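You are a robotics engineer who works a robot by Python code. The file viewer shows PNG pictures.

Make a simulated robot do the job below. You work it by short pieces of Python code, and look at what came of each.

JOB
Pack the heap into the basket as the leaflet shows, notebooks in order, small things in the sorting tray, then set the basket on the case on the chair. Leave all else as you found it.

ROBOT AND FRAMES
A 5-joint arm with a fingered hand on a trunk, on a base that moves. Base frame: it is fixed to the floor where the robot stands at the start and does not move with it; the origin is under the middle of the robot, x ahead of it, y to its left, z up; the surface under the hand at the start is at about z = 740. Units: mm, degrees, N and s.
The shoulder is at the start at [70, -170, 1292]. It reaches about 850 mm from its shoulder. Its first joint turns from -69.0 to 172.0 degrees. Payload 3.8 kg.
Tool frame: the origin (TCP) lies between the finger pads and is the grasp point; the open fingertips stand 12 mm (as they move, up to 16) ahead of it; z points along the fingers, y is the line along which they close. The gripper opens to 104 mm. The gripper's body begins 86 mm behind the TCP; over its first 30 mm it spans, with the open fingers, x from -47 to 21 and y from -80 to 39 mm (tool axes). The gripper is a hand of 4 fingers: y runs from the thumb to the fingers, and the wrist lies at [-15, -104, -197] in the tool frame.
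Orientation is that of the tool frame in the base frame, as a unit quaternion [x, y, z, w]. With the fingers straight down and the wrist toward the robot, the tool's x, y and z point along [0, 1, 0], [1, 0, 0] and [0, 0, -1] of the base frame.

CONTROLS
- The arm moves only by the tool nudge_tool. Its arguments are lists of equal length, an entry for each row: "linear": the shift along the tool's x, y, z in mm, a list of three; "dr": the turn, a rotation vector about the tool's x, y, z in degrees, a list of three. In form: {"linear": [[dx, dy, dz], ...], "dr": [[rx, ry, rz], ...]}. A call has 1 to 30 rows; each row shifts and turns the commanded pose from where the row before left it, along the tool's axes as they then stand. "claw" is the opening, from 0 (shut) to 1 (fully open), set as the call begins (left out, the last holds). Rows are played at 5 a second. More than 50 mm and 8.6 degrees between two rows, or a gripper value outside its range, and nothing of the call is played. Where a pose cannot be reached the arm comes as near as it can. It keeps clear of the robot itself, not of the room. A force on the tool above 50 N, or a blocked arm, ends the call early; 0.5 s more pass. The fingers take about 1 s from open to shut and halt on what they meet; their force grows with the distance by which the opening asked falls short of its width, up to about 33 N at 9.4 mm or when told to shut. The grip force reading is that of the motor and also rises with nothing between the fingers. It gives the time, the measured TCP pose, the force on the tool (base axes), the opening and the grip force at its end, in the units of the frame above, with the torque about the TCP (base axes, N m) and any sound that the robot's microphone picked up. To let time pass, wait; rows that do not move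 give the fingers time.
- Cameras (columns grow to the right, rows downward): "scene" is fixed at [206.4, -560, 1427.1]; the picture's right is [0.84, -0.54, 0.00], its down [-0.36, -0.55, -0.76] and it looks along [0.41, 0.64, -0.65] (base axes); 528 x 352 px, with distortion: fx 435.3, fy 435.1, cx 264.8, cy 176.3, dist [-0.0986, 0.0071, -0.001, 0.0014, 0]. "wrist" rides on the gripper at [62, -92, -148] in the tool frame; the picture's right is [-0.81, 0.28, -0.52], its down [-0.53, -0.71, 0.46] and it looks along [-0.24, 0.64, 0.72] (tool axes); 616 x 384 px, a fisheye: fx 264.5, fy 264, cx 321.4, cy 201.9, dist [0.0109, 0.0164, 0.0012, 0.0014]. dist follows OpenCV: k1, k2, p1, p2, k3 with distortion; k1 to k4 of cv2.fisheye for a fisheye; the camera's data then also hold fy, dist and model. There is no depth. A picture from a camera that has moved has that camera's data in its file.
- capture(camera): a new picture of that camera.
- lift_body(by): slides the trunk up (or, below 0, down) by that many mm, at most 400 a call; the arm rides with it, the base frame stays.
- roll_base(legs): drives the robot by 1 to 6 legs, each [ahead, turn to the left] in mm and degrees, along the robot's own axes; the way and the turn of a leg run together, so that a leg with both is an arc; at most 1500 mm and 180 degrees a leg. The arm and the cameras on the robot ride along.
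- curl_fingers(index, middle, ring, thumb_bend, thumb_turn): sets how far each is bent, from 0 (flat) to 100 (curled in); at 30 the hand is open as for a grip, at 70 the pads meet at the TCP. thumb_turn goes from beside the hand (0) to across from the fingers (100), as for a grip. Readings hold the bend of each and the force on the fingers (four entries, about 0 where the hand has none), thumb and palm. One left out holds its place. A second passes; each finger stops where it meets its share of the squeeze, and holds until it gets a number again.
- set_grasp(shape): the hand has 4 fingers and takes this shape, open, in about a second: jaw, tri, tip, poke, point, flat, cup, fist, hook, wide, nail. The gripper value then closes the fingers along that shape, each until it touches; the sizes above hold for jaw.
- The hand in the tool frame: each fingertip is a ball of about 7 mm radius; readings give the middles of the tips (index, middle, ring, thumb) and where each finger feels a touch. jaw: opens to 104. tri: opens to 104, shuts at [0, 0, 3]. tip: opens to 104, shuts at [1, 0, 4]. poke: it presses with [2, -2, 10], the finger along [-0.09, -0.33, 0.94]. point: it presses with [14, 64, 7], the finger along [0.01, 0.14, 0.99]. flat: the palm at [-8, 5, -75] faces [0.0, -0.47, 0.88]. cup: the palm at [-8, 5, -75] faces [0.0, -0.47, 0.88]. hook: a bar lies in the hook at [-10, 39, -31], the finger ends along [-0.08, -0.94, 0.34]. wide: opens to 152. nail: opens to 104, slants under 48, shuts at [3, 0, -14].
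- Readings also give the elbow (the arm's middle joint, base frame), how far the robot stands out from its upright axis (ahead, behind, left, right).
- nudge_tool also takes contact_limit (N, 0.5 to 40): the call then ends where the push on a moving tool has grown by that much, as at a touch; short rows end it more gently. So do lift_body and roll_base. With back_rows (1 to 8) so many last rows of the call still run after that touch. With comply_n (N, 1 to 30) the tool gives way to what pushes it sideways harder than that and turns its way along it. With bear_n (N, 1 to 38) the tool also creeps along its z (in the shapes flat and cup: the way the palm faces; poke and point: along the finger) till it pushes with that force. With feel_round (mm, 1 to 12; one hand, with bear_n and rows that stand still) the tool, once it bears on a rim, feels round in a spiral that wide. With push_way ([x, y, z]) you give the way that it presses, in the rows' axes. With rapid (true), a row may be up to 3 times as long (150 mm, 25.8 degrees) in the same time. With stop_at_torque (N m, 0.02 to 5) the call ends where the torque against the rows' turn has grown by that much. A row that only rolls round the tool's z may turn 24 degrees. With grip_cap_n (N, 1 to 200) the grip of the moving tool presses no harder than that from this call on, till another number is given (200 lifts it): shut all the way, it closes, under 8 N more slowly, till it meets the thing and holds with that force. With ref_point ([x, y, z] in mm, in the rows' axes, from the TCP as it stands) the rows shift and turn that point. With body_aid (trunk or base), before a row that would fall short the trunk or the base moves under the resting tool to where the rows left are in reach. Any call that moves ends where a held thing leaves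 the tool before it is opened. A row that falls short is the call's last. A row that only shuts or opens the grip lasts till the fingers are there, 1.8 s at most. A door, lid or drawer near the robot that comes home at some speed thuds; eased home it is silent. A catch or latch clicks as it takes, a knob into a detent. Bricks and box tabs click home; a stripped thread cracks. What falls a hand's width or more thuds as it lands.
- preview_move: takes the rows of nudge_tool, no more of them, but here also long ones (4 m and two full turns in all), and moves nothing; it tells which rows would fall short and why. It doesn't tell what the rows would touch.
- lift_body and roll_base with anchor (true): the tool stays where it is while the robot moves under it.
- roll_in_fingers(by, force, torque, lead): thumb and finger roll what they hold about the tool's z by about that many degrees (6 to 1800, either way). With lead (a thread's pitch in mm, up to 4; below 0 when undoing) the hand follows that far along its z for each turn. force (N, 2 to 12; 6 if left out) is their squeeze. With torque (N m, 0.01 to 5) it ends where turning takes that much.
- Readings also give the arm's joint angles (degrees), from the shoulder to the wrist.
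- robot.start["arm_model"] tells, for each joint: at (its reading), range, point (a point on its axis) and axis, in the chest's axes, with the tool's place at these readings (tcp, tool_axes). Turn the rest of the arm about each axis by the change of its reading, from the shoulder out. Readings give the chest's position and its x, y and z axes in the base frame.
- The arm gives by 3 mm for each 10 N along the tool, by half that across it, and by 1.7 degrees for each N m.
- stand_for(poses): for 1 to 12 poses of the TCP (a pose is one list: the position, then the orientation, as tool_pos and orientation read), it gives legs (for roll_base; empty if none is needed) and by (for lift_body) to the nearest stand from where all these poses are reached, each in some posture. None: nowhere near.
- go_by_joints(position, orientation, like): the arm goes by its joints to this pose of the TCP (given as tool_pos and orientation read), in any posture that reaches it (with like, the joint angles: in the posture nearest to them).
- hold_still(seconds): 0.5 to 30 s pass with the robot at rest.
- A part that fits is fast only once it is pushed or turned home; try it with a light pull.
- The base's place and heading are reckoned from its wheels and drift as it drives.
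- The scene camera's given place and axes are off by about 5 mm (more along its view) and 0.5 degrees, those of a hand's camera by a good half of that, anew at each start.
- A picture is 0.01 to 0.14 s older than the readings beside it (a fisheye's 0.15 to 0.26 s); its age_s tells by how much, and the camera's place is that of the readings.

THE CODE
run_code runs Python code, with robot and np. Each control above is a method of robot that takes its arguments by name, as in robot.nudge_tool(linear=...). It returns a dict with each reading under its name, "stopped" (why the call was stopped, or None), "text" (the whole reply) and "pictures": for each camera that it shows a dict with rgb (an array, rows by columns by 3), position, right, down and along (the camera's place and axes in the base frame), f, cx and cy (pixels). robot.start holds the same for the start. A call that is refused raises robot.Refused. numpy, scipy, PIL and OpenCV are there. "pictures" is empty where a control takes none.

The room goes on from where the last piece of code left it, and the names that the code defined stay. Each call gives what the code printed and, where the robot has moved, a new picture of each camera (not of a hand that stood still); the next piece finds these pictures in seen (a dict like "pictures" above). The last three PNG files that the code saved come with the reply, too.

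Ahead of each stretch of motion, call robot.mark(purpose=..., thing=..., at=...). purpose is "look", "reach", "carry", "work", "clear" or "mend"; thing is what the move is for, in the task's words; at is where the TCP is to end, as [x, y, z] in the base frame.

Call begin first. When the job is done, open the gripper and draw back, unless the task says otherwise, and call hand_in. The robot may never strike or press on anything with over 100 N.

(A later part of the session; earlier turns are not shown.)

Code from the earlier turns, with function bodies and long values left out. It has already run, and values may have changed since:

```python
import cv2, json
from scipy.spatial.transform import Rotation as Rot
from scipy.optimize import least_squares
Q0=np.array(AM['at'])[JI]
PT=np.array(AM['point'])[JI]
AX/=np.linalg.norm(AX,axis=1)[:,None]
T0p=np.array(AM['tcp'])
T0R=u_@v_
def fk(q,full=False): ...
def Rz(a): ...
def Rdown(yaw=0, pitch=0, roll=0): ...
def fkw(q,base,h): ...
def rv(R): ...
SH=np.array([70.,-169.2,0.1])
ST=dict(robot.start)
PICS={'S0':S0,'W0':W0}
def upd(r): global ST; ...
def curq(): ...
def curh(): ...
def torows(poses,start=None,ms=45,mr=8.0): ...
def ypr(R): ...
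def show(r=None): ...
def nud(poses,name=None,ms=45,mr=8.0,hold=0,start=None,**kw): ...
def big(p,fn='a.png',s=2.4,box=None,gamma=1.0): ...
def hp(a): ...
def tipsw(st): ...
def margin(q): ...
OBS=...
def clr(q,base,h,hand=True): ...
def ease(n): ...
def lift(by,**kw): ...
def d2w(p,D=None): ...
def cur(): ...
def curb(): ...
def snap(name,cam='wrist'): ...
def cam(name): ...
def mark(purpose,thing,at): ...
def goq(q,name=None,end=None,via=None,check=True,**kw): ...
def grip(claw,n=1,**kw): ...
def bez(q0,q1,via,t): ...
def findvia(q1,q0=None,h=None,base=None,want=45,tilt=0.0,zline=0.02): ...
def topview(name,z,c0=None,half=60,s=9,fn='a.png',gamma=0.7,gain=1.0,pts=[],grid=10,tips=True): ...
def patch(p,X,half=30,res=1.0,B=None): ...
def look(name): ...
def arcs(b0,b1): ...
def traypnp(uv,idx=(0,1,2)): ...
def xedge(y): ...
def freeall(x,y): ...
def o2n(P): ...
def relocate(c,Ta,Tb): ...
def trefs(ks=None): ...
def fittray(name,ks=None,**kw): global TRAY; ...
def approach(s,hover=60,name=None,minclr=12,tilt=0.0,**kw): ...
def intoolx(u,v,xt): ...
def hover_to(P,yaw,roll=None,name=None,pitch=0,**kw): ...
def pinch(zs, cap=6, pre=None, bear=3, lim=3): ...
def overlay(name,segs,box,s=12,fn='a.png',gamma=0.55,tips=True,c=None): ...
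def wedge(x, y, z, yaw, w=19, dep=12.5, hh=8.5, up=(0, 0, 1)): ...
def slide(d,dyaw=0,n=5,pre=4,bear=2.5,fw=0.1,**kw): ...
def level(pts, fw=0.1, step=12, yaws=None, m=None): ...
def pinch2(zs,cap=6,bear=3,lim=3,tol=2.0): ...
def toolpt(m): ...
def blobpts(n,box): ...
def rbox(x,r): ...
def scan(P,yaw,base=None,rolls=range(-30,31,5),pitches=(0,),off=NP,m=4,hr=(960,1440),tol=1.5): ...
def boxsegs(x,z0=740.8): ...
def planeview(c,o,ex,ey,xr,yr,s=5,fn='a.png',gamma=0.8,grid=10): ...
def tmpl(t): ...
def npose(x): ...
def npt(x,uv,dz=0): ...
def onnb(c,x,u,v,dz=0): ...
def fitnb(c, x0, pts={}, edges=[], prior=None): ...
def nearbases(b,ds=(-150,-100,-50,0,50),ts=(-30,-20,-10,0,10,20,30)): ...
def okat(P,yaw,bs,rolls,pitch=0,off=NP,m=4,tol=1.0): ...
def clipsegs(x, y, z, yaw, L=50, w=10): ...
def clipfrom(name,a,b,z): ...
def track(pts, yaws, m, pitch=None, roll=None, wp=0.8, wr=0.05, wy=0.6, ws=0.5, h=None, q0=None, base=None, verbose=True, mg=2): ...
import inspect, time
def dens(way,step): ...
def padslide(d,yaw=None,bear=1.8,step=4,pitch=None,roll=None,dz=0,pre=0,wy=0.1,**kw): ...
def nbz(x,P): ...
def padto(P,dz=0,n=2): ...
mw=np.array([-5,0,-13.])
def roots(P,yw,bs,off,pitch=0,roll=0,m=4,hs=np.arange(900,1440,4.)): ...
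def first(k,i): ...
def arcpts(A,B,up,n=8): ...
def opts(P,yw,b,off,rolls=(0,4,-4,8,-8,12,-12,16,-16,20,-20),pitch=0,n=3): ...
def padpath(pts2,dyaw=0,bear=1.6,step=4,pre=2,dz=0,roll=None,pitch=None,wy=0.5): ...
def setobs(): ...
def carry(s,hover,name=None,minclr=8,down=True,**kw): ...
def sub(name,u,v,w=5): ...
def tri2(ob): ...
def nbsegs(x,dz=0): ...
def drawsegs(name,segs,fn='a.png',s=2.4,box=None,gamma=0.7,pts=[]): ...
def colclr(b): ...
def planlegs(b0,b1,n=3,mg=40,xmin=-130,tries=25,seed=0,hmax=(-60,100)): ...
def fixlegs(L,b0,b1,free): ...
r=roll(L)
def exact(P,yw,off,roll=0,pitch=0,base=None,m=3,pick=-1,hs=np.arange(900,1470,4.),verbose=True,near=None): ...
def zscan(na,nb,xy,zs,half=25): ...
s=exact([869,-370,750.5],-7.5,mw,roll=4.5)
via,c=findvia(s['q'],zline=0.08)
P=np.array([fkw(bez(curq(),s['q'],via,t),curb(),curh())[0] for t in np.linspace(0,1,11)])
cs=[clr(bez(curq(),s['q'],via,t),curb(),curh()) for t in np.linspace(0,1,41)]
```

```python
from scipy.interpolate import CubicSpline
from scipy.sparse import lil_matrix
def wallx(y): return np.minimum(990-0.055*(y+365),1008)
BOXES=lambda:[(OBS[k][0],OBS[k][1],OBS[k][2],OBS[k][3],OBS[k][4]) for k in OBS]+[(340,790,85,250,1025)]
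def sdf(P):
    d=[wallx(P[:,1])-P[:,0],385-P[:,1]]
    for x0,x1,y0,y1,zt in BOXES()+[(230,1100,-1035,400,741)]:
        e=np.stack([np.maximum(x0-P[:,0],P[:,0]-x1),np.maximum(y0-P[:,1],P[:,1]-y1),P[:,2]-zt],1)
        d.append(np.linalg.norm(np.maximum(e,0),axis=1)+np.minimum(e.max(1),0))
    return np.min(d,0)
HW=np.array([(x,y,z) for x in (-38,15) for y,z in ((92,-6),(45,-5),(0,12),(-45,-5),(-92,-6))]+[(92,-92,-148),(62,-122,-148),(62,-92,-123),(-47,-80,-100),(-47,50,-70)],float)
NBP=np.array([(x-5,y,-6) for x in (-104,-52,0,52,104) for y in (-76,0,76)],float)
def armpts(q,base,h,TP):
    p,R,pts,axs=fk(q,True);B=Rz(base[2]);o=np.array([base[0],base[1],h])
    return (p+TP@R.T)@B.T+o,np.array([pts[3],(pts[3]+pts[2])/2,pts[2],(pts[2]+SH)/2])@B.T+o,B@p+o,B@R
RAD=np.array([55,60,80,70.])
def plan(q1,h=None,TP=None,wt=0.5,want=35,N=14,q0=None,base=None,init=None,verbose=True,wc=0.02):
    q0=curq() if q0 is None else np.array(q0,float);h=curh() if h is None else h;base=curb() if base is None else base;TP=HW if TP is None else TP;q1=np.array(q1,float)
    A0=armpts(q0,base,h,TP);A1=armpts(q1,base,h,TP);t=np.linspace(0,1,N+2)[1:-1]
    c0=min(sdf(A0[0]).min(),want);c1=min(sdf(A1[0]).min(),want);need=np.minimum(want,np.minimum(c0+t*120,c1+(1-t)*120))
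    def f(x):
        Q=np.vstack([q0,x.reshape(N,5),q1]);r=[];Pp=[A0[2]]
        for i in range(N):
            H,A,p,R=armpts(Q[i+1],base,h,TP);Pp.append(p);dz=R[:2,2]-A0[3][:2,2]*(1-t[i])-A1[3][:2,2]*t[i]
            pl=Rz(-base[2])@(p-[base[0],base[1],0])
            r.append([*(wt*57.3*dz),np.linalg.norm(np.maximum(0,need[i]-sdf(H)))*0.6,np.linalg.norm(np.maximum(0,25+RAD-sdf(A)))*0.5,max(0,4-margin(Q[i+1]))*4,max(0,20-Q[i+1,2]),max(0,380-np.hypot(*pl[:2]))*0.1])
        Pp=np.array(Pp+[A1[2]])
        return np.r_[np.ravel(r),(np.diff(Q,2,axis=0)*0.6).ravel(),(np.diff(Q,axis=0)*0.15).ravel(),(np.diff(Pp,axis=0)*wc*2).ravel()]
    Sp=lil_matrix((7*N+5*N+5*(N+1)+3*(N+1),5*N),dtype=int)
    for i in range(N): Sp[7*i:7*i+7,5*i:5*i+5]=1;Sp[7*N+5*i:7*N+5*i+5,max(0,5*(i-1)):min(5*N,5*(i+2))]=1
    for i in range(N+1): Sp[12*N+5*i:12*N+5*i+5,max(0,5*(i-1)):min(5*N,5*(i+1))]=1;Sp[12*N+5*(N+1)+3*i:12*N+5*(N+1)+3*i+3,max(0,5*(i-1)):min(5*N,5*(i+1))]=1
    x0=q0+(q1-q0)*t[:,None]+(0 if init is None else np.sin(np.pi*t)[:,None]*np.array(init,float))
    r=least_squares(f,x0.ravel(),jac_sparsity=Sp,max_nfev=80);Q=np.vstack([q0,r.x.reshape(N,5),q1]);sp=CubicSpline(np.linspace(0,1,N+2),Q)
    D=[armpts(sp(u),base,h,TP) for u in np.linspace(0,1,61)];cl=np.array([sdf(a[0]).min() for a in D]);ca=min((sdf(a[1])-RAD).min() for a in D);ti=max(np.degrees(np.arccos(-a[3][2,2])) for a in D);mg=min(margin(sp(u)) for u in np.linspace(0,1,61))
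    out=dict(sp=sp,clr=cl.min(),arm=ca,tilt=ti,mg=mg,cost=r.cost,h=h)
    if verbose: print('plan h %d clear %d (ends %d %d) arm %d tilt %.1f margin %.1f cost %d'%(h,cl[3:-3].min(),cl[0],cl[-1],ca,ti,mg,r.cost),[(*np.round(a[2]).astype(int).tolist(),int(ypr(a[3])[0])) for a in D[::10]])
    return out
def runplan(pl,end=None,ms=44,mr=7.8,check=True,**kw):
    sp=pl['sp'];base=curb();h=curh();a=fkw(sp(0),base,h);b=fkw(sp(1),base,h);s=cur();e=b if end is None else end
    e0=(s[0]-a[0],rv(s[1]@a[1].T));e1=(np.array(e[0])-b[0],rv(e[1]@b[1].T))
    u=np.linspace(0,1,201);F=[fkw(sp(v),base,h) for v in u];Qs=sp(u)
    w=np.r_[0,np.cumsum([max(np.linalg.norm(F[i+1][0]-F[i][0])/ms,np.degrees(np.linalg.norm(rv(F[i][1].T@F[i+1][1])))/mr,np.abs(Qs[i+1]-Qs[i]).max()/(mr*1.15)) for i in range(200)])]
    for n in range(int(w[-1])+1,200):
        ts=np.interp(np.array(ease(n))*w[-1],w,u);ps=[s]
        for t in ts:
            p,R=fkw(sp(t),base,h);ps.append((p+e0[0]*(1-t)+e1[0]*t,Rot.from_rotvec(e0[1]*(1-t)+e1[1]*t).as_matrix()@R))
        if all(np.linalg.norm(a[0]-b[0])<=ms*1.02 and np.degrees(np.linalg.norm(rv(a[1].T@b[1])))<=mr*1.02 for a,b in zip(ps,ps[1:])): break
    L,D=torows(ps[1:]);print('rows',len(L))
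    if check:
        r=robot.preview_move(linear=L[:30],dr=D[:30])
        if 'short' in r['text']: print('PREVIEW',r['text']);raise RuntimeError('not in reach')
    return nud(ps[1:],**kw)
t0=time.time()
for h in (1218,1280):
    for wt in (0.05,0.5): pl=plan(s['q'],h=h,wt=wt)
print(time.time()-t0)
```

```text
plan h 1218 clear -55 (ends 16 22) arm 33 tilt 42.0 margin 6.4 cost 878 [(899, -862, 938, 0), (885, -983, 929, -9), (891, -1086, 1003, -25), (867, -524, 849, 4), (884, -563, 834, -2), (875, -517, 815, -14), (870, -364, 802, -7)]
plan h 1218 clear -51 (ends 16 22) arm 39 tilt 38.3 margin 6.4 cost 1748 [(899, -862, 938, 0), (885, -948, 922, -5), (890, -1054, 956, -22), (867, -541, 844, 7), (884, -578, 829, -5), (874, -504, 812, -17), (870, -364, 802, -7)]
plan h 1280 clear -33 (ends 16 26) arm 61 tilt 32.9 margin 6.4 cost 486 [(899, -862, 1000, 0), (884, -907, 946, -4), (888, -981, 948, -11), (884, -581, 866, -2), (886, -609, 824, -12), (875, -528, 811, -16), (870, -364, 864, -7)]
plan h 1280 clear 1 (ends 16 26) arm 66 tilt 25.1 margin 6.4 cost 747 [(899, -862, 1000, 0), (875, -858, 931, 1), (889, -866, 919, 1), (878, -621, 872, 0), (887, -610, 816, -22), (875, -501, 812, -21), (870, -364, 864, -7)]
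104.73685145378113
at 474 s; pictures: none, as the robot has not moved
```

```python
def fkv(Q):
    n=len(Q);R=np.tile(np.eye(3),(n,1,1));t=np.zeros((n,3));pts=[]
    for i in range(5):
        pts.append(R@PT[i]+t);a=np.radians(Q[:,i]-Q0[i]);k=AX[i]/np.linalg.norm(AX[i]);K=np.array([[0,-k[2],k[1]],[k[2],0,-k[0]],[-k[1],k[0],0]])
        Ri=np.eye(3)+np.sin(a)[:,None,None]*K+(1-np.cos(a))[:,None,None]*(K@K);ti=PT[i]-Ri@PT[i];t=np.einsum('nij,nj->ni',R,ti)+t;R=R@Ri
    return R@T0p+t,R@T0R,np.stack(pts,1)
def armv(Q,base,h,TP):
    p,R,pts=fkv(Q);B=Rz(base[2]);o=np.array([base[0],base[1],h]);p=p@B.T+o;R=B@R
    A=np.stack([pts[:,3],(pts[:,3]+pts[:,2])/2,pts[:,2],(pts[:,2]+SH)/2],1)@B.T+o
    return p[:,None]+np.einsum('nij,kj->nki',R,TP),A,p,R
sdfv=lambda P:sdf(P.reshape(-1,3)).reshape(P.shape[:-1])
def plan(q1,h=None,TP=None,wt=0.5,want=30,N=18,q0=None,base=None,inits=None,verbose=True,wc=0.04):
    q0=curq() if q0 is None else np.array(q0,float);h=curh() if h is None else h;base=curb() if base is None else np.array(base,float);TP=HW if TP is None else TP;q1=np.array(q1,float)
    He,Ae,pe,Re=armv(np.array([q0,q1]),base,h,TP);t=np.linspace(0,1,N+2)[1:-1];ce=np.minimum(sdfv(He).min(1),want);need=np.minimum(want,np.minimum(ce[0]+t*80,ce[1]+(1-t)*80))
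    zt=Re[0,:2,2]*(1-t[:,None])+Re[1,:2,2]*t[:,None]
    def f(x):
        X=x.reshape(N,5);Q=np.vstack([q0,X,q1]);H,A,p,R=armv(X,base,h,TP);m=margin(X)
        r=np.c_[wt*57.3*(R[:,:2,2]-zt),np.linalg.norm(np.maximum(0,need[:,None]-sdfv(H)),axis=1)*0.6,np.linalg.norm(np.maximum(0,25+RAD-sdfv(A)),axis=1)*0.5,np.maximum(0,4-m)*4,np.maximum(0,18-X[:,2]),np.maximum(0,400-np.hypot(*(p[:,:2]-base[:2]).T))*0.1]
        return np.r_[r.ravel(),(np.diff(Q,2,axis=0)*1.0).ravel(),(np.diff(Q,axis=0)*0.25).ravel(),(np.diff(np.vstack([pe[0],p,pe[1]]),axis=0)*wc*2).ravel()]
    Sp=lil_matrix((7*N+5*N+5*(N+1)+3*(N+1),5*N),dtype=int)
    for i in range(N): Sp[7*i:7*i+7,5*i:5*i+5]=1;Sp[7*N+5*i:7*N+5*i+5,max(0,5*(i-1)):min(5*N,5*(i+2))]=1
    for i in range(N+1): Sp[12*N+5*i:12*N+5*i+5,max(0,5*(i-1)):min(5*N,5*(i+1))]=1;Sp[12*N+5*(N+1)+3*i:12*N+5*(N+1)+3*i+3,max(0,5*(i-1)):min(5*N,5*(i+1))]=1
    res=[]
    for init in ([(0,0,0,0,0),(-10,0,25,-15,0),(-20,-15,30,0,0)] if inits is None else inits):
        x0=q0+(q1-q0)*t[:,None]+np.sin(np.pi*t)[:,None]*np.array(init,float)
        res.append(least_squares(f,x0.ravel(),jac_sparsity=Sp,max_nfev=120))
    r=min(res,key=lambda r:r.cost);Q=np.vstack([q0,r.x.reshape(N,5),q1]);sp=CubicSpline(np.linspace(0,1,N+2),Q)
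    U=sp(np.linspace(0,1,97));H,A,p,R=armv(U,base,h,TP);cl=sdfv(H).min(1);ca=(sdfv(A)-RAD).min();ti=np.degrees(np.arccos(-R[:,2,2])).max();mg=margin(U).min()
    out=dict(sp=sp,clr=cl.min(),mid=cl[6:-6].min(),arm=ca,tilt=ti,mg=mg,cost=r.cost,h=h)
    if verbose: print('plan h %d clear %d (ends %d %d) arm %d tilt %.1f margin %.1f cost %s'%(h,out['mid'],cl[0],cl[-1],ca,ti,mg,[int(a.cost) for a in res]),[(*np.round(p[i]).astype(int).tolist(),int(ypr(R[i])[0])) for i in range(0,97,12)])
    return out
t0=time.time()
for h in (1218,1280,1340):
    for wt in (0.05,0.4): pl=plan(s['q'],h=h,wt=wt)
print(time.time()-t0)
```

```text
plan h 1218 clear 20 (ends 16 22) arm 60 tilt 35.5 margin 6.4 cost [1730, 236, 177] [(899, -862, 938, 0), (881, -747, 925, 22), (863, -647, 928, 39), (851, -578, 912, 44), (853, -532, 880, 37), (864, -491, 858, 21), (875, -449, 843, 5), (876, -405, 823, -3), (870, -364, 802, -7)]
plan h 1218 clear 19 (ends 16 22) arm 69 tilt 15.4 margin 6.4 cost [2458, 521, 369] [(899, -862, 938, 0), (885, -712, 917, 33), (859, -604, 901, 52), (801, -554, 846, 54), (748, -526, 809, 42), (735, -509, 811, 20), (761, -491, 813, -2), (815, -436, 810, -10), (870, -364, 802, -7)]
plan h 1280 clear 21 (ends 16 26) arm 110 tilt 27.1 margin 6.4 cost [439, 140, 141] [(899, -862, 1000, 0), (884, -780, 943, 11), (879, -692, 924, 20), (879, -624, 924, 24), (879, -592, 908, 18), (880, -556, 887, 7), (880, -504, 865, -3), (874, -438, 850, -8), (870, -364, 864, -7)]
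plan h 1280 clear 20 (ends 16 26) arm 91 tilt 10.7 margin 6.4 cost [465, 251, 1119] [(899, -862, 1000, 0), (884, -768, 936, 12), (872, -665, 915, 23), (822, -610, 878, 24), (761, -599, 834, 15), (738, -576, 812, 1), (763, -523, 809, -10), (811, -448, 819, -13), (870, -364, 864, -7)]
plan h 1340 clear 21 (ends 16 26) arm 132 tilt 25.5 margin 6.4 cost [127, 127, 127] [(899, -862, 1060, 0), (887, -817, 1005, 5), (884, -759, 967, 7), (887, -698, 945, 6), (889, -638, 927, 1), (886, -575, 911, -5), (881, -508, 900, -9), (874, -437, 899, -10), (870, -364, 924, -7)]
plan h 1340 clear 21 (ends 16 26) arm 121 tilt 8.5 margin 6.4 cost [218, 218, 219] [(899, -862, 1060, 0), (883, -787, 987, 8), (848, -706, 938, 15), (797, -639, 905, 17), (744, -615, 868, 9), (725, -587, 836, -3), (751, -524, 827, -12), (808, -444, 857, -12), (870, -364, 924, -7)]
91.28478121757507
at 474 s; pictures: none, as the robot has not moved
```

```python
pl=plan(s['q'],wt=0.15,inits=[(-20,-15,30,0,0)])
assert pl['mid']>15
runplan(pl,end=(s['p']+[0,0,curh()-s['h']],s['R']))
r=upd(robot.set_grasp(shape='wide'));show(r);print(ST['fingertips'],ST['bend'])
look('W129');topview('W129',752.3,c0=(870,-370),half=130,s=4,fn='a.png',grid=20)
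```

```text
plan h 1218 clear 21 (ends 16 22) arm 67 tilt 29.1 margin 6.4 cost [233] [(899, -862, 938, 0), (882, -799, 929, 19), (881, -716, 926, 37), (884, -625, 923, 46), (879, -578, 889, 40), (878, -549, 851, 22), (880, -501, 833, 4), (876, -436, 817, -5), (870, -364, 803, -7)]
rows 21
t 478.3 p [ 869.3 -364.2  802.4] ypr [-7.5 -0.2  4.4] q [ 24.2  21.4  82.4 -75.9  40.8] h 1218.2 base [ 167.3 -411.9   35.3] F [0.8, 1.1, -0.1] M [-0.01, 0.0, -0.02] w 12.7 gf 0.1 ff [0.1, 0.0, 0.0, 0.0, 0.0, 0.0] stop None
    ["joints allow a turn about the tool's z of: [0.0, 0.0]"]
t 479.2 p [ 869.3 -364.3  802.2] ypr [-7.5 -0.1  4.4] q [ 24.1  21.4  82.4 -75.8  40.9] h 1218.2 base [ 167.3 -412.1   35.3] F [-0.2, -0.5, -0.3] M [-0.01, 0.02, 0.0] w 147.3 gf 0.0 ff [0.0, 0.1, 0.0, 0.0, 0.0, 0.1] stop None
[[6.5, 80.1, -12.8], [-11.0, 77.3, -9.8], [-27.5, 77.5, -13.3], [-2.7, -81.3, -12.1]] [16.0, 20.0, 18.0, 0.0, 100.0]
tips [ 952.  -370.3  817.4] [ 787.1 -355.1  817.2] mid [ 869.5 -362.7  817.3]
at 480 s; pictures: scene, wrist, a.png
```

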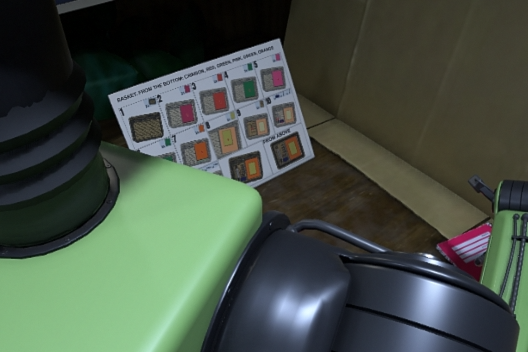

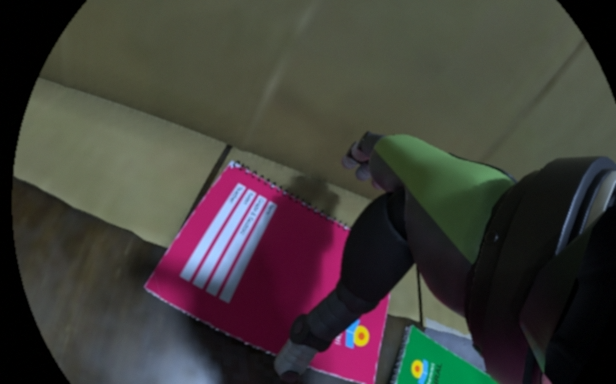

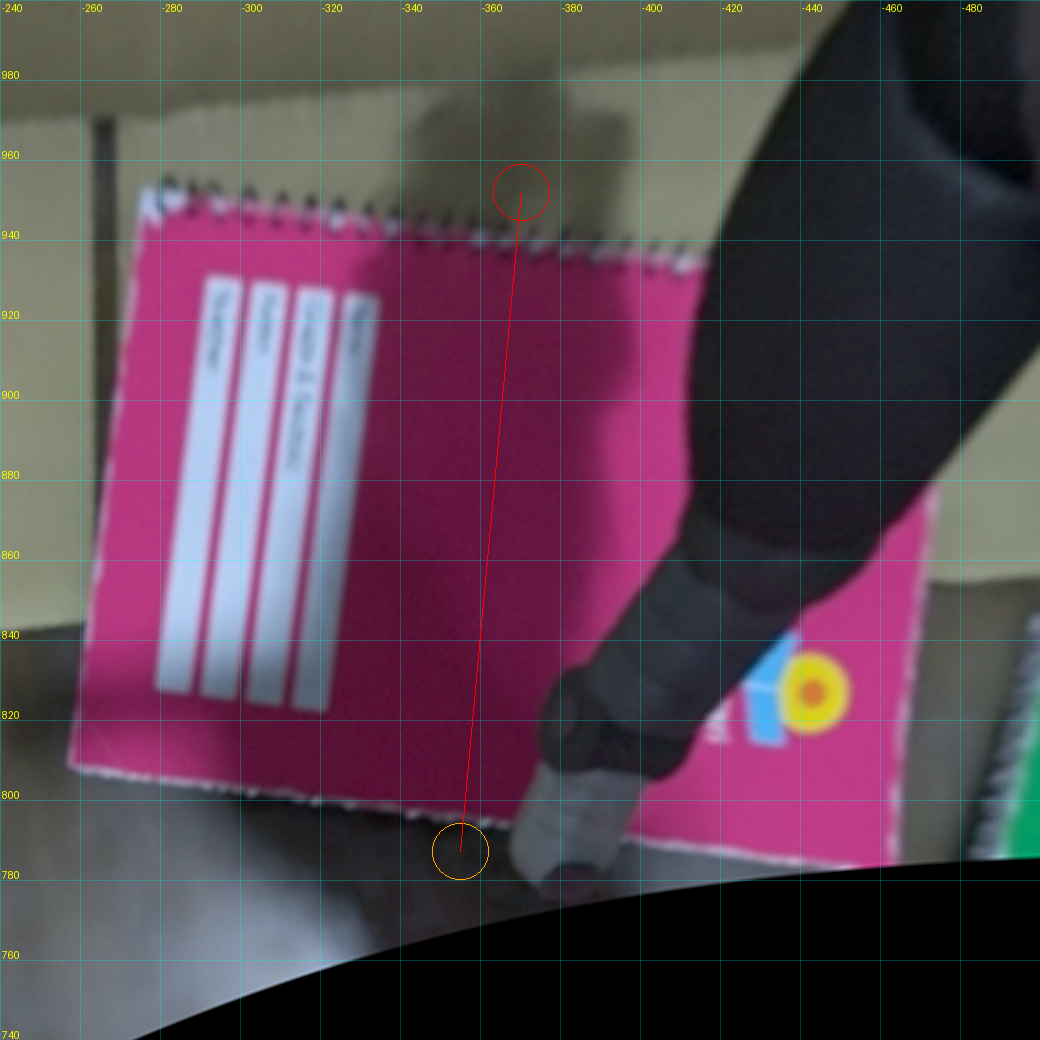

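```python
print(ST['fingertips'],ST['bend'])
r=upd(robot.curl_fingers(index=12,middle=13,ring=12));show(r);print(ST['fingertips'],ST['bend'])
def tipsW(): return np.array([d2w(t) for t in tipsw(ST)])
print(tipsW())
```

```text
[[6.2, 82.7, -14.7], [-10.9, 82.6, -13.6], [-27.5, 83.7, -17.3], [-0.3, -82.8, -15.0]] [14.0, 16.0, 13.0, 0.0, 100.0]
t 481.0 p [ 869.3 -364.5  802.3] ypr [-7.5 -0.1  4.4] q [ 24.1  21.5  82.4 -75.8  40.9] h 1218.2 base [ 167.2 -412.2   35.3] F [0.1, -0.7, -0.3] M [-0.02, 0.02, 0.0] w 148.4 gf 0.1 ff [0.0, 0.0, 0.1, 0.0, 0.0, 0.0] stop None
    ['mean force: [-0.06, 0.16, -0.17]']
[[9.1, 79.7, -9.7], [-10.5, 80.2, -9.3], [-31.2, 80.9, -12.8], [-0.3, -82.8, -15.0]] [16.0, 18.0, 15.0, 0.0, 100.0]
[[ 949.4 -366.6  812.6]
 [ 947.4 -386.1  810.7]
 [ 945.3 -406.9  812.6]
 [ 787.1 -355.1  817.4]]
at 481 s; pictures: scene, wrist
```

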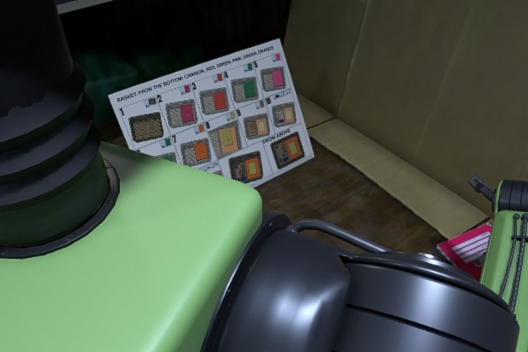

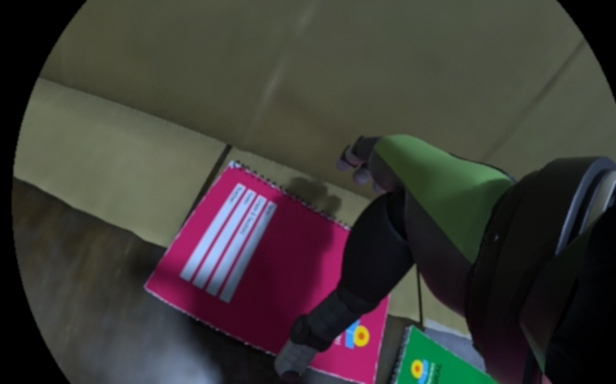

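```python
mw=np.array([-5,0,-14.5])
p,R=cur();r=nud([(p+[-0.5,0,-1],R)],hold=3,claw=1,grip_cap_n=200)
lift(-50)
look('W130');T=tipsW();print(T,ST['fingertips'])
topview('W130',752.3,c0=(868,-368),half=110,s=4.8,fn='a.png',grid=10,pts=T)
```

```text
t 482.1 p [ 868.6 -365.1  801. ] ypr [-7.4 -0.1  4.4] q [ 23.9  21.4  82.5 -75.7  40.9] h 1218.2 base [ 167.2 -412.2   35.3] F [-0.2, 0.2, 0.2] M [0.02, 0.01, 0.04] w 150.5 gf 0.1 ff [0.0, 0.0, 0.0, 0.0, 0.0, 0.0] stop None
    ['mean force: [-0.24, -0.07, 0.16]', "joints allow a turn about the tool's z of: [0.0, 0.0]"]
t 483.3 p [ 869.2 -364.3  750.8] ypr [-7.5  0.   4.3] q [ 23.9  21.5  82.4 -75.6  40.9] h 1167.9 base [ 167.8 -411.9   35.3] F [0.2, -0.1, 0.7] M [-0.02, 0.01, 0.03] w 150.5 gf 0.0 ff [0.0, 0.1, 0.0, 0.0, 0.1, 0.0] stop None
[[ 951.3 -369.   766.5]
 [ 949.7 -386.   764.2]
 [ 947.5 -403.6  766.8]
 [ 786.7 -354.5  766.9]] [[6.6, 82.3, -14.3], [-10.6, 82.9, -13.3], [-28.1, 83.0, -17.2], [-0.3, -82.8, -15.0]]
tips [ 951.3 -369.   766.5] [ 786.7 -354.5  766.9] mid [ 869.  -361.8  766.7]
at 484 s; pictures: scene, wrist, a.png
```

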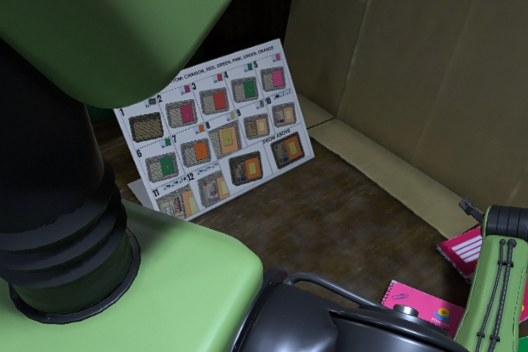

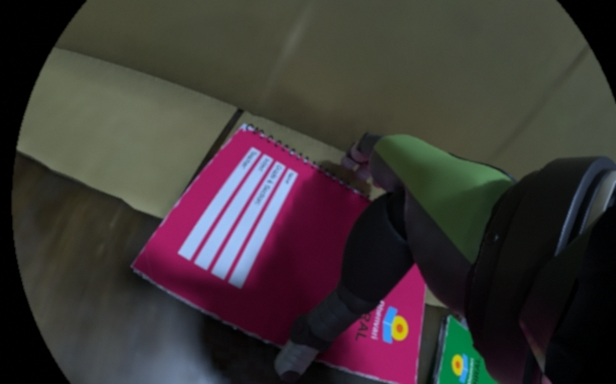

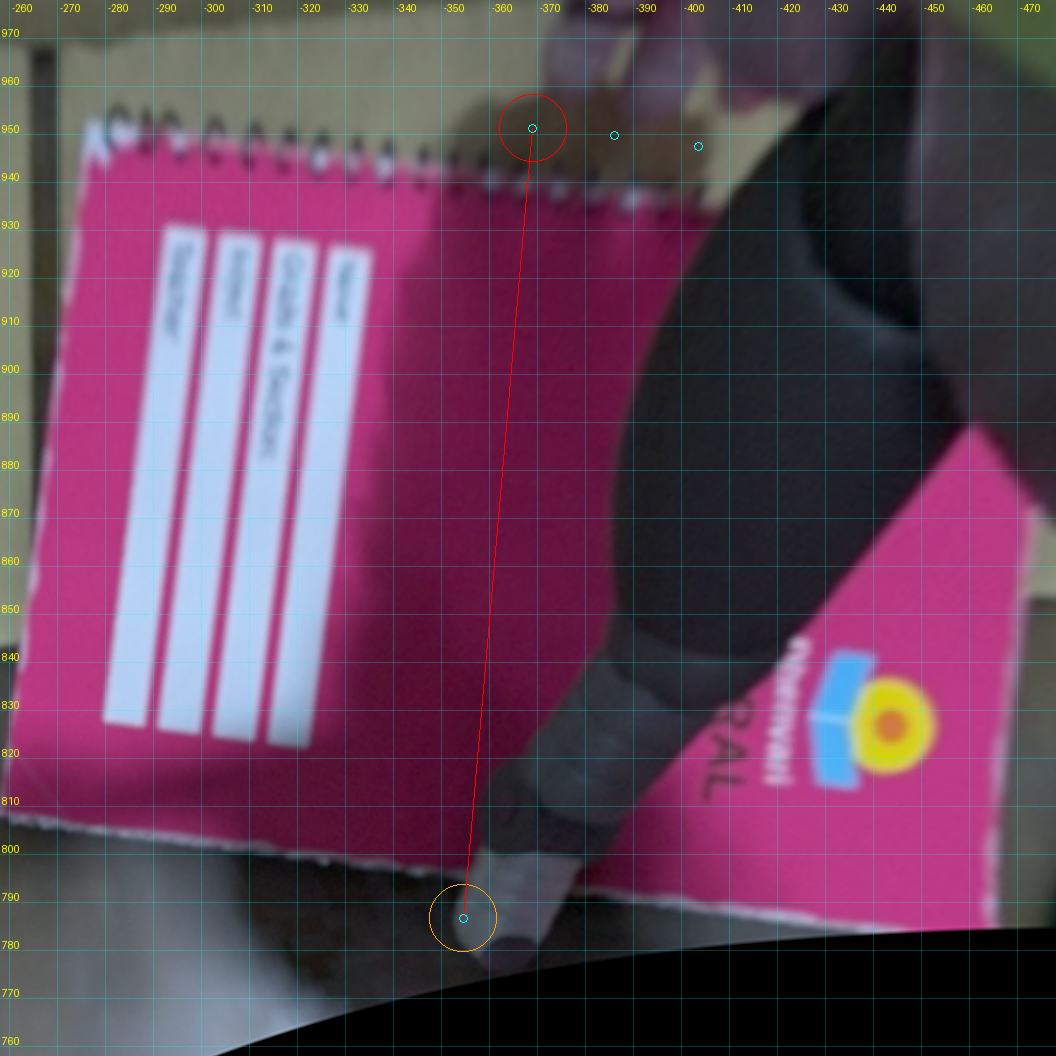

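```python
print(cur() if callable(cur) else cur)
```

```text
(array([ 869. , -363.8,  751.9]), array([[ 0.1,  1. ,  0. ],
       [ 1. , -0.1,  0.1],
       [ 0.1, -0. , -1. ]]))
at 484 s; pictures: none, as the robot has not moved
```

```python
r=lift(-17,contact_limit=2)
print(r['text'])
print(np.round(tipsW(),1))
look('W131')
```

```text
t 485.4 p [ 868.7 -364.5  739.2] ypr [-7.4 -0.2  4.3] q [ 23.9  21.6  82.8 -76.   40.9] h 1154.5 base [ 167.2 -411.1   35.3] F [1.0, 0.0, -0.1] M [-0.01, -0.01, 0.0] w 151.0 gf 0.1 ff [0.0, 0.4, 0.0, 0.1, 0.3, 0.0] stop the force on the tool changed by as much as was asked; the commanded pose is now the measured one
    ['stopped: the force on the tool changed by as much as was asked; the commanded pose is now the measured one']
clock: 485.4
tool_pos: [844.8, -414.5, 739.2]
orientation: [0.769, 0.639, 0.028, -0.025]
force: [1.0, 0.0, -0.1]
moment: [-0.01, -0.01, 0.0]
gripper_width: 151.0
gripper_force: 0.1
shape: wide
bend: [14.0, 16.0, 13.0, 0.0, 100.0]
finger forces: [0.0, 0.4, 0.0, 0.1, 0.3, 0.0]
fingertips: [[6.6, 82.3, -14.3], [-10.6, 82.9, -13.3], [-28.1, 83.0, -17.2], [-0.2, -83.4, -15.1]]
joint angles: [23.9, 21.6, 0.0, 82.8, 0.0, -76.0, 40.9]
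elbow: [486.5, -552.5, 877.3]
trunk travel left (down, up): [-607.0, 333.0]
robot x, y, heading: [140.4, -424.3, 32.1]
stands out: [676.0, 272.0, 309.0, 458.0]
chest position: [141.8, -422.9, 1154.5]
chest axes: [[0.8468, 0.5319, 0.0001], [-0.5319, 0.8468, 0.0002], [0.0, -0.0002, 1.0]]
stopped: the force on the tool changed by as much as was asked; the commanded pose is now the measured one
[[ 951.1 -369.7  753.7]
 [ 949.5 -386.7  751.4]
 [ 947.3 -404.3  754. ]
 [ 785.9 -355.1  754.5]]
at 486 s; pictures: scene, wrist
```

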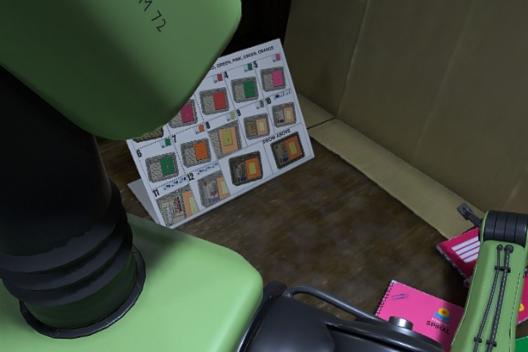

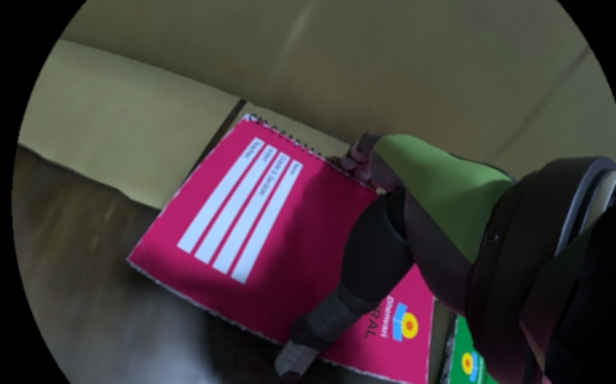

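```python
T=np.array([[6.6,82.3,-14.3],[-10.6,82.9,-13.3],[-28.1,83.0,-17.2],[-0.2,-83.4,-15.1]])
p,R=cur()
for pi in (-2.2,2.2):
  for ro in (3.0,4.3):
    Rn=Rdown(-7.4,pi,ro);pm=p+R@T[1];pn=pm-Rn@T[1]
    print(pi,ro,np.round((pn+T@Rn.T)[:,2],1))
    o=exact(pm,-7.4,T[1],roll=ro,pitch=pi,near=curh())
topview('W131',752,c0=(868,-369),half=130,s=4)
```

```text
-2.2 3.0 [753.7 751.8 754.7 760.5]
  yaw -7.4 roll 3.0 pitch -2.2 h 1171 m 39 q [ 25.  21.  79. -76.  40.]
-2.2 4.3 [754.1 751.8 754.3 760.7]
  yaw -7.4 roll 4.3 pitch -2.2 h 1206 m 43 q [ 24.  20.  74. -69.  41.]
2.2 3.0 [753.6 751.8 754.7 747.7]
  yaw -7.4 roll 3.0 pitch 2.2 h 1065 m 26 q [ 28.  23.  93. -89.  38.]
2.2 4.3 [754.  751.8 754.3 747.9]
  yaw -7.4 roll 4.3 pitch 2.2 h 1107 m 33 q [ 25.  23.  90. -82.  40.]
tips [ 951.1 -369.5  754.1] [ 785.9 -354.6  754.1] mid [ 868.5 -362.1  754.1]
at 486 s; pictures: a.png
```

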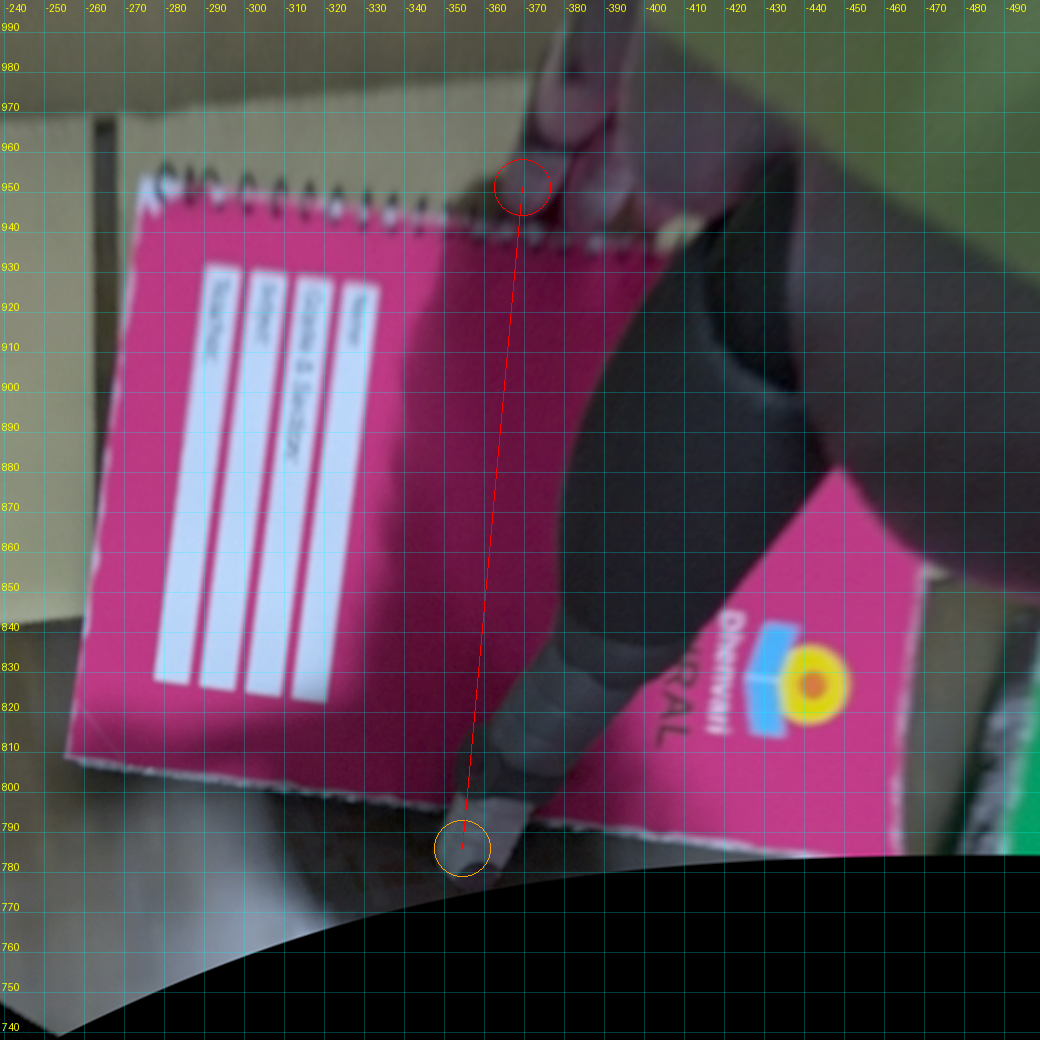

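```python
p,R=cur();Rn=Rdown(-7.4,1.4,4.3);pm=p+R@T[1]+[0,0,0.3];pn=pm-Rn@T[1]
w=rv(R.T@Rn);ps=[(p+(pn-p)*t,R@Rot.from_rotvec(w*t).as_matrix()) for t in (0.5,1)]
L,D=torows(ps);print(robot.preview_move(linear=L,dr=D)['text'])
r=nud(ps,contact_limit=3)
print(np.round(tipsW(),1))
r=grip(0,n=3,grip_cap_n=20)
print(r['text']);print(np.round(tipsW(),1))
look('W132')
```

```text
every row is in reach
fingertips at the last pose, as now bent (base frame): [[928.0, -426.0, 754.0], [925.0, -442.0, 752.0], [921.0, -459.0, 754.0], [762.0, -401.0, 751.0]]
t 487.0 p [ 871.  -366.8  738.3] ypr [-7.2  0.8  4.6] q [ 23.4  21.7  83.1 -75.   40.9] h 1154.5 base [ 167.3 -411.1   35.3] F [0.6, 0.8, 0.9] M [0.01, 0.04, -0.02] w 151.3 gf 0.0 ff [0.0, 0.0, 0.1, 0.0, 0.4, 0.1] stop None
    ['touch: [-, -, -, [-1.1, -74.0, -12.7]]', "joints allow a turn about the tool's z of: [0.0, 0.0]"]
[[ 953.1 -371.7  754.2]
 [ 951.4 -388.9  752.5]
 [ 949.4 -406.4  754.4]
 [ 787.5 -357.3  753.5]]
t 488.2 p [ 870.2 -367.8  741.6] ypr [-7.2  1.1  4.7] q [ 23.3  21.9  83.5 -75.   41. ] h 1154.5 base [ 166.7 -411.3   35.3] F [-1.1, 0.0, 4.7] M [0.0, 0.05, -0.02] w 145.7 gf 5.3 ff [3.6, 1.6, 0.5, 0.1, 4.5, 0.1] stop None
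    ['mean force: [0.63, -0.27, 3.6]', 'touch: [[6.0, 74.1, -12.1], [-12.8, 78.3, -6.5], [-28.3, 74.4, -14.1], [0.4, -75.7, -10.0]]', "joints allow a turn about the tool's z of: [0.0, 0.0]"]
clock: 488.2
tool_pos: [846.1, -417.9, 741.6]
orientation: [0.767, 0.64, 0.038, -0.019]
force: [-1.1, 0.0, 4.7]
mean force: [0.63, -0.27, 3.6]
moment: [0.0, 0.05, -0.02]
gripper_width: 145.7
gripper_force: 5.3
shape: wide
bend: [17.0, 18.0, 16.0, 0.0, 100.0]
finger forces: [3.6, 1.6, 0.5, 0.1, 4.5, 0.1]
fingertips: [[5.7, 79.1, -11.2], [-11.7, 80.3, -10.2], [-28.4, 80.1, -13.6], [0.4, -80.8, -12.2]]
touch: [[6.0, 74.1, -12.1], [-12.8, 78.3, -6.5], [-28.3, 74.4, -14.1], [0.4, -75.7, -10.0]]
joint angles: [23.3, 21.9, 0.0, 83.5, 0.0, -75.0, 41.0]
elbow: [487.6, -555.0, 874.2]
joints allow a turn about the tool's z of: [0.0, 0.0]
trunk travel left (down, up): [-607.0, 333.0]
robot x, y, heading: [140.4, -424.3, 32.1]
stands out: [673.0, 272.0, 309.0, 457.0]
chest position: [141.3, -423.0, 1154.5]
chest axes: [[0.8468, 0.5319, 0.0006], [-0.5319, 0.8468, 0.0], [-0.0005, -0.0003, 1.0]]
[[ 949.  -373.1  754.8]
 [ 948.1 -390.3  752.4]
 [ 945.7 -407.1  754.4]
 [ 789.8 -358.2  752.2]]
at 489 s; pictures: scene, wrist
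```

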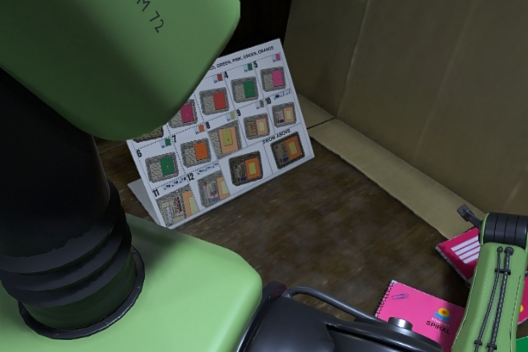

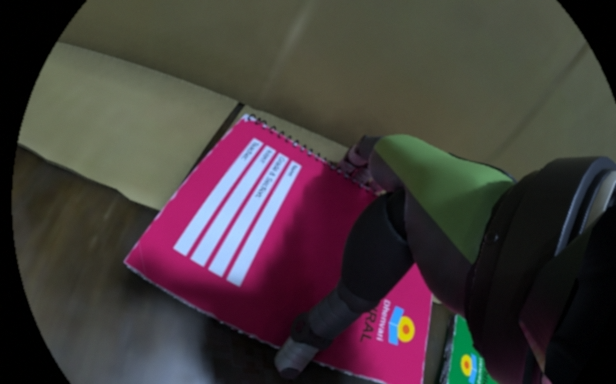

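```python
mark('carry','crimson notebook',[879,-858,748])
r=lift(25)
look('W133');print(ST['force'],ST['finger forces'],ST['gripper_width'])
```

```text
t 489.9 p [ 869.1 -367.8  760.2] ypr [-7.4  1.   4.6] q [ 23.1  21.8  83.4 -74.9  41. ] h 1175.6 base [ 167.3 -411.8   35.3] F [0.3, -0.1, 0.0] M [-0.03, -0.03, 0.0] w 136.7 gf 0.1 ff [0.0, 0.0, 0.0, 0.0, 0.0, 0.0] stop the held thing left the tool; the commanded pose is now the measured one
    ['stopped: the held thing left the tool; the commanded pose is now the measured one']
[0.1, 0.3, -0.2] [0.0, 0.8, 0.1, 0.1, 0.0, 0.0] 120.6
at 491 s; pictures: scene, wrist
```

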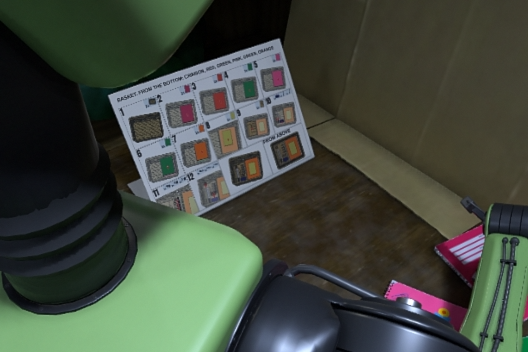

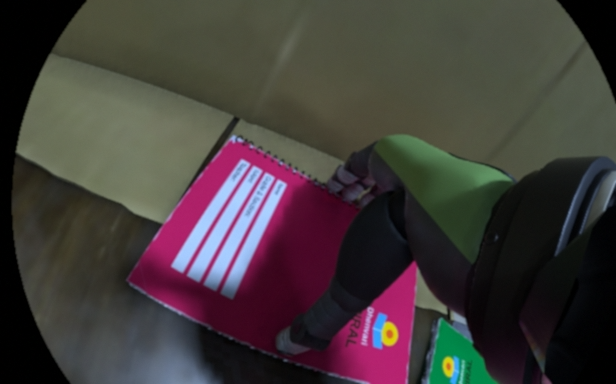

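```python
for n in ('W131','W132','W133'):
    s=PICS[n]['st'];print(n,{k:s.get(k) for k in ('clock','gripper_width','gripper_force','finger forces','bend','fingertips','touch','force')})
print(np.round(tipsW(),1))
seen_={}
for n,v in PICS.items():
    s=v.get('st')
    if s is None: continue
    k=(s.get('shape'),tuple(np.round(np.array(s.get('bend',[0]))/4).astype(int)))
    if k not in seen_:
        seen_[k]=n;print(n,s.get('shape'),s.get('bend'),s.get('gripper_width'),s.get('fingertips'))
print([k for k in robot.start.keys()])
```

```text
W131 {'clock': 485.9, 'gripper_width': 151.0, 'gripper_force': 0.0, 'finger forces': [0.1, 0.4, 0.0, 0.0, 0.3, 0.1], 'bend': [14.0, 16.0, 13.0, 0.0, 100.0], 'fingertips': [[6.6, 82.3, -14.3], [-10.6, 82.9, -13.3], [-28.1, 83.0, -17.2], [-0.2, -83.4, -15.1]], 'touch': [None, [-14.0, 83.6, -8.3], None, [-0.4, -74.1, -12.0]], 'force': [-0.7, -1.1, -0.4]}
W132 {'clock': 488.7, 'gripper_width': 145.7, 'gripper_force': 4.7, 'finger forces': [3.5, 1.5, 0.8, 0.0, 4.5, 0.1], 'bend': [17.0, 18.0, 16.0, 0.0, 100.0], 'fingertips': [[5.7, 79.1, -11.2], [-11.7, 80.3, -10.2], [-28.4, 80.1, -13.6], [0.4, -80.8, -12.2]], 'touch': [[6.2, 74.0, -11.4], [-13.1, 77.8, -6.8], [-28.4, 73.4, -14.4], [0.0, -75.4, -9.5]], 'force': [-0.3, -0.8, 3.5]}
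W133 {'clock': 490.4, 'gripper_width': 120.6, 'gripper_force': 0.0, 'finger forces': [0.0, 0.8, 0.1, 0.1, 0.0, 0.0], 'bend': [28.0, 26.0, 26.0, 0.0, 100.0], 'fingertips': [[6.1, 63.0, -0.9], [-11.2, 66.1, 0.3], [-26.5, 65.1, -2.6], [-0.5, -69.1, -4.0]], 'touch': [None, [-14.9, 68.8, 6.9], None, None], 'force': [0.1, 0.3, -0.2]}
[[ 932.3 -370.   762.9]
 [ 933.2 -387.5  760.4]
 [ 930.2 -402.7  762.1]
 [ 800.4 -359.8  763.3]]
W0 jaw [30.0, 30.0, 30.0, 30.0, 97.0] 103.6 [[6.5, 58.6, 3.4], [-10.9, 59.5, 4.4], [-27.5, 58.7, -0.3], [-0.2, -58.2, 1.8]]
W5 jaw [48.0, 48.0, 48.0, 49.0, 100.0] 56.5 [[5.3, 34.5, 3.7], [-11.0, 36.0, 4.5], [-27.5, 36.8, -0.1], [-0.9, -35.7, 2.6]]
W6 jaw [54.0, 53.0, 53.0, 54.0, 100.0] 42.7 [[6.3, 28.1, 3.1], [-10.9, 29.6, 3.7], [-27.0, 30.0, 0.0], [-0.1, -30.2, 3.5]]
W7 jaw [66.0, 68.0, 68.0, 64.0, 100.0] 12.4 [[5.9, 11.6, 4.6], [-10.5, 10.1, 4.3], [-27.7, 10.1, 0.3], [0.0, -15.3, 3.2]]
W8 jaw [67.0, 68.0, 68.0, 63.0, 100.0] 12.2 [[5.3, 9.8, 4.0], [-10.5, 10.1, 4.3], [-28.2, 11.4, -0.3], [0.3, -16.3, 3.3]]
W10 jaw [59.0, 60.0, 60.0, 60.0, 100.0] 25.6 [[6.3, 19.6, 3.8], [-10.7, 21.1, 4.5], [-27.3, 20.4, -0.2], [-0.4, -21.5, 3.1]]
W11 nail [72.0, 93.0, 95.0, 50.0, 100.0] 22.1 [[3.3, 18.1, -13.3], [-9.4, -4.3, -47.3], [-24.9, -6.6, -54.6], [1.9, -18.3, -14.5]]
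W12 nail [75.0, 99.0, 100.0, 50.0, 100.0] 6.7 [[3.4, 9.3, -15.5], [-9.8, -4.3, -56.1], [-25.1, -5.9, -64.3], [3.5, -11.3, -15.1]]
W19 nail [73.0, 100.0, 100.0, 50.0, 100.0] 14.1 [[3.0, 14.2, -14.4], [-7.4, -3.1, -57.8], [-25.5, -4.4, -66.4], [2.7, -15.6, -14.9]]
W25 tri [56.0, 56.0, 95.0, 56.0, 100.0] 35.4 [[8.0, 24.9, 4.5], [-9.5, 25.0, 4.1], [-25.0, -6.8, -54.9], [0.2, -26.1, 2.8]]
W26 tri [69.0, 68.0, 100.0, 67.0, 100.0] 3.2 [[10.3, 8.4, 3.9], [-6.8, 8.7, 4.4], [-24.6, -3.3, -64.6], [1.1, -11.3, 2.9]]
W27 tri [70.0, 67.0, 100.0, 68.0, 100.0] 2.7 [[8.2, 7.6, 4.3], [-6.2, 10.1, 5.2], [-24.6, -3.3, -64.6], [-2.3, -10.1, 2.3]]
W29 tri [68.0, 70.0, 100.0, 67.0, 100.0] 4.1 [[9.2, 9.0, 3.4], [-9.8, 8.3, 4.1], [-24.6, -3.3, -64.6], [0.5, -9.9, 3.0]]
W31 tri [59.0, 58.0, 95.0, 59.0, 100.0] 29.2 [[9.7, 22.2, 4.1], [-9.4, 22.7, 4.7], [-25.4, -7.1, -56.0], [0.4, -23.3, 3.6]]
W33 nail [76.0, 93.0, 95.0, 50.0, 100.0] 0.0 [[4.4, 4.0, -13.8], [-9.7, -4.4, -47.2], [-25.0, -7.1, -55.3], [2.4, -7.9, -14.9]]
W37 nail [76.0, 96.0, 98.0, 51.0, 100.0] 0.0 [[5.2, 3.9, -13.6], [-7.4, -3.1, -52.4], [-25.1, -7.4, -59.4], [2.8, -6.9, -14.9]]
W38 nail [76.0, 100.0, 100.0, 51.0, 100.0] 0.0 [[5.2, 3.9, -13.6], [-8.1, -2.6, -58.5], [-24.9, -4.0, -64.4], [2.8, -6.9, -14.9]]
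W47a nail [62.0, 93.0, 95.0, 40.0, 100.0] 44.8 [[1.4, 28.6, -14.0], [-8.8, -3.5, -47.2], [-24.1, -7.2, -55.1], [0.9, -30.7, -14.3]]
W64 nail [74.0, 98.0, 99.0, 50.0, 100.0] 9.9 [[4.1, 11.0, -14.6], [-8.2, -3.4, -54.2], [-24.9, -6.8, -61.1], [3.2, -13.7, -14.8]]
W69a nail [75.0, 94.0, 96.0, 50.0, 100.0] 5.6 [[4.4, 8.3, -13.7], [-7.8, -3.3, -48.6], [-25.7, -6.2, -57.1], [1.7, -12.4, -15.2]]
W75 tip [66.0, 93.0, 96.0, 60.0, 100.0] 21.0 [[1.6, 13.2, 2.9], [-9.3, -3.8, -47.7], [-24.5, -6.8, -55.8], [-0.4, -17.6, 1.8]]
W75b tip [62.0, 93.0, 95.0, 62.0, 100.0] 20.2 [[-0.2, 15.8, 4.6], [-9.3, -5.1, -46.7], [-25.2, -7.1, -55.5], [0.9, -17.5, 3.3]]
W76 tip [61.0, 93.0, 95.0, 63.0, 100.0] 18.1 [[-0.3, 18.0, 4.3], [-9.3, -5.1, -46.7], [-25.2, -7.1, -55.5], [0.9, -17.5, 3.3]]
W77 tip [54.0, 93.0, 95.0, 55.0, 100.0] 39.7 [[-0.5, 28.2, 4.4], [-9.3, -5.1, -46.7], [-25.2, -7.1, -55.5], [-0.1, -28.4, 2.8]]
W80 tip [54.0, 93.0, 95.0, 53.0, 100.0] 43.2 [[-0.5, 28.2, 4.4], [-9.3, -5.1, -46.7], [-25.2, -7.1, -55.5], [-0.3, -28.0, 2.3]]
W86 tip [70.0, 93.0, 95.0, 70.0, 100.0] 0.0 [[2.8, 4.0, 4.4], [-9.3, -5.1, -46.7], [-25.2, -7.1, -55.5], [-0.9, -7.4, 4.1]]
W87 point [29.0, 100.0, 100.0, 99.0, 87.0] 96.0 [[14.0, 62.4, -0.1], [-9.8, -6.9, -57.9], [-25.5, -10.5, -63.3], [18.8, 30.8, -27.2]]
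W95 tip [61.0, 93.0, 95.0, 61.0, 100.0] 18.8 [[0.7, 16.9, 5.3], [-8.7, -3.6, -47.1], [-25.7, -6.1, -56.2], [-0.6, -17.4, 3.2]]
W96 tip [70.0, 96.0, 98.0, 68.0, 100.0] 0.2 [[2.6, 2.5, 3.8], [-9.3, -4.3, -51.6], [-25.0, -7.0, -60.6], [-0.9, -11.2, 3.0]]
W97 tip [71.0, 97.0, 99.0, 67.0, 100.0] 0.2 [[2.0, -0.1, 3.8], [-9.0, -2.6, -54.0], [-25.3, -6.0, -61.3], [0.2, -12.4, 3.5]]
W99 tip [67.0, 93.0, 95.0, 67.0, 100.0] 9.2 [[1.0, 10.8, 4.4], [-9.0, -4.1, -47.3], [-24.0, -6.9, -56.2], [-0.3, -10.7, 3.3]]
W100 point [29.0, 100.0, 100.0, 98.0, 87.0] 96.0 [[13.7, 62.5, 0.2], [-8.5, -7.8, -56.6], [-25.2, -10.0, -62.9], [18.5, 31.1, -26.5]]
W104 point [30.0, 100.0, 100.0, 98.0, 87.0] 95.9 [[13.5, 61.8, -0.2], [-8.5, -7.8, -56.6], [-25.2, -10.0, -62.9], [18.5, 31.1, -26.5]]
W116 tip [69.0, 98.0, 100.0, 70.0, 100.0] 0.2 [[1.2, 3.8, 4.3], [-9.2, -3.5, -55.5], [-24.8, -7.1, -61.8], [-0.2, -6.9, 2.9]]
W120 nail [76.0, 98.0, 100.0, 100.0, 100.0] 1.5 [[5.4, 5.0, -15.1], [-8.3, -3.7, -55.7], [-24.8, -6.0, -61.3], [2.8, -7.6, -15.9]]
W121 nail [76.0, 100.0, 100.0, 100.0, 100.0] 0.0 [[3.2, 4.0, -14.5], [-9.0, -3.4, -56.9], [-25.7, -3.9, -63.8], [2.8, -7.6, -15.9]]
W129 wide [14.0, 16.0, 13.0, 0.0, 100.0] 151.7 [[6.2, 82.7, -14.7], [-10.9, 82.6, -13.6], [-27.5, 83.7, -17.3], [-0.3, -82.8, -15.0]]
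W132 wide [17.0, 18.0, 16.0, 0.0, 100.0] 145.7 [[5.7, 79.1, -11.2], [-11.7, 80.3, -10.2], [-28.4, 80.1, -13.6], [0.4, -80.8, -12.2]]
W133 wide [28.0, 26.0, 26.0, 0.0, 100.0] 120.6 [[6.1, 63.0, -0.9], [-11.2, 66.1, 0.3], [-26.5, 65.1, -2.6], [-0.5, -69.1, -4.0]]
['stopped', 'text', 'clock', 'tool_pos', 'orientation', 'force', 'moment', 'gripper_width', 'gripper_force', 'shape', 'bend', 'finger forces', 'fingertips', 'joint angles', 'elbow', 'trunk travel left (down, up)', 'robot x, y, heading', 'stands out', 'chest position', 'chest axes', 'pictures', 'arm_model']
at 491 s; pictures: none, as the robot has not moved
```

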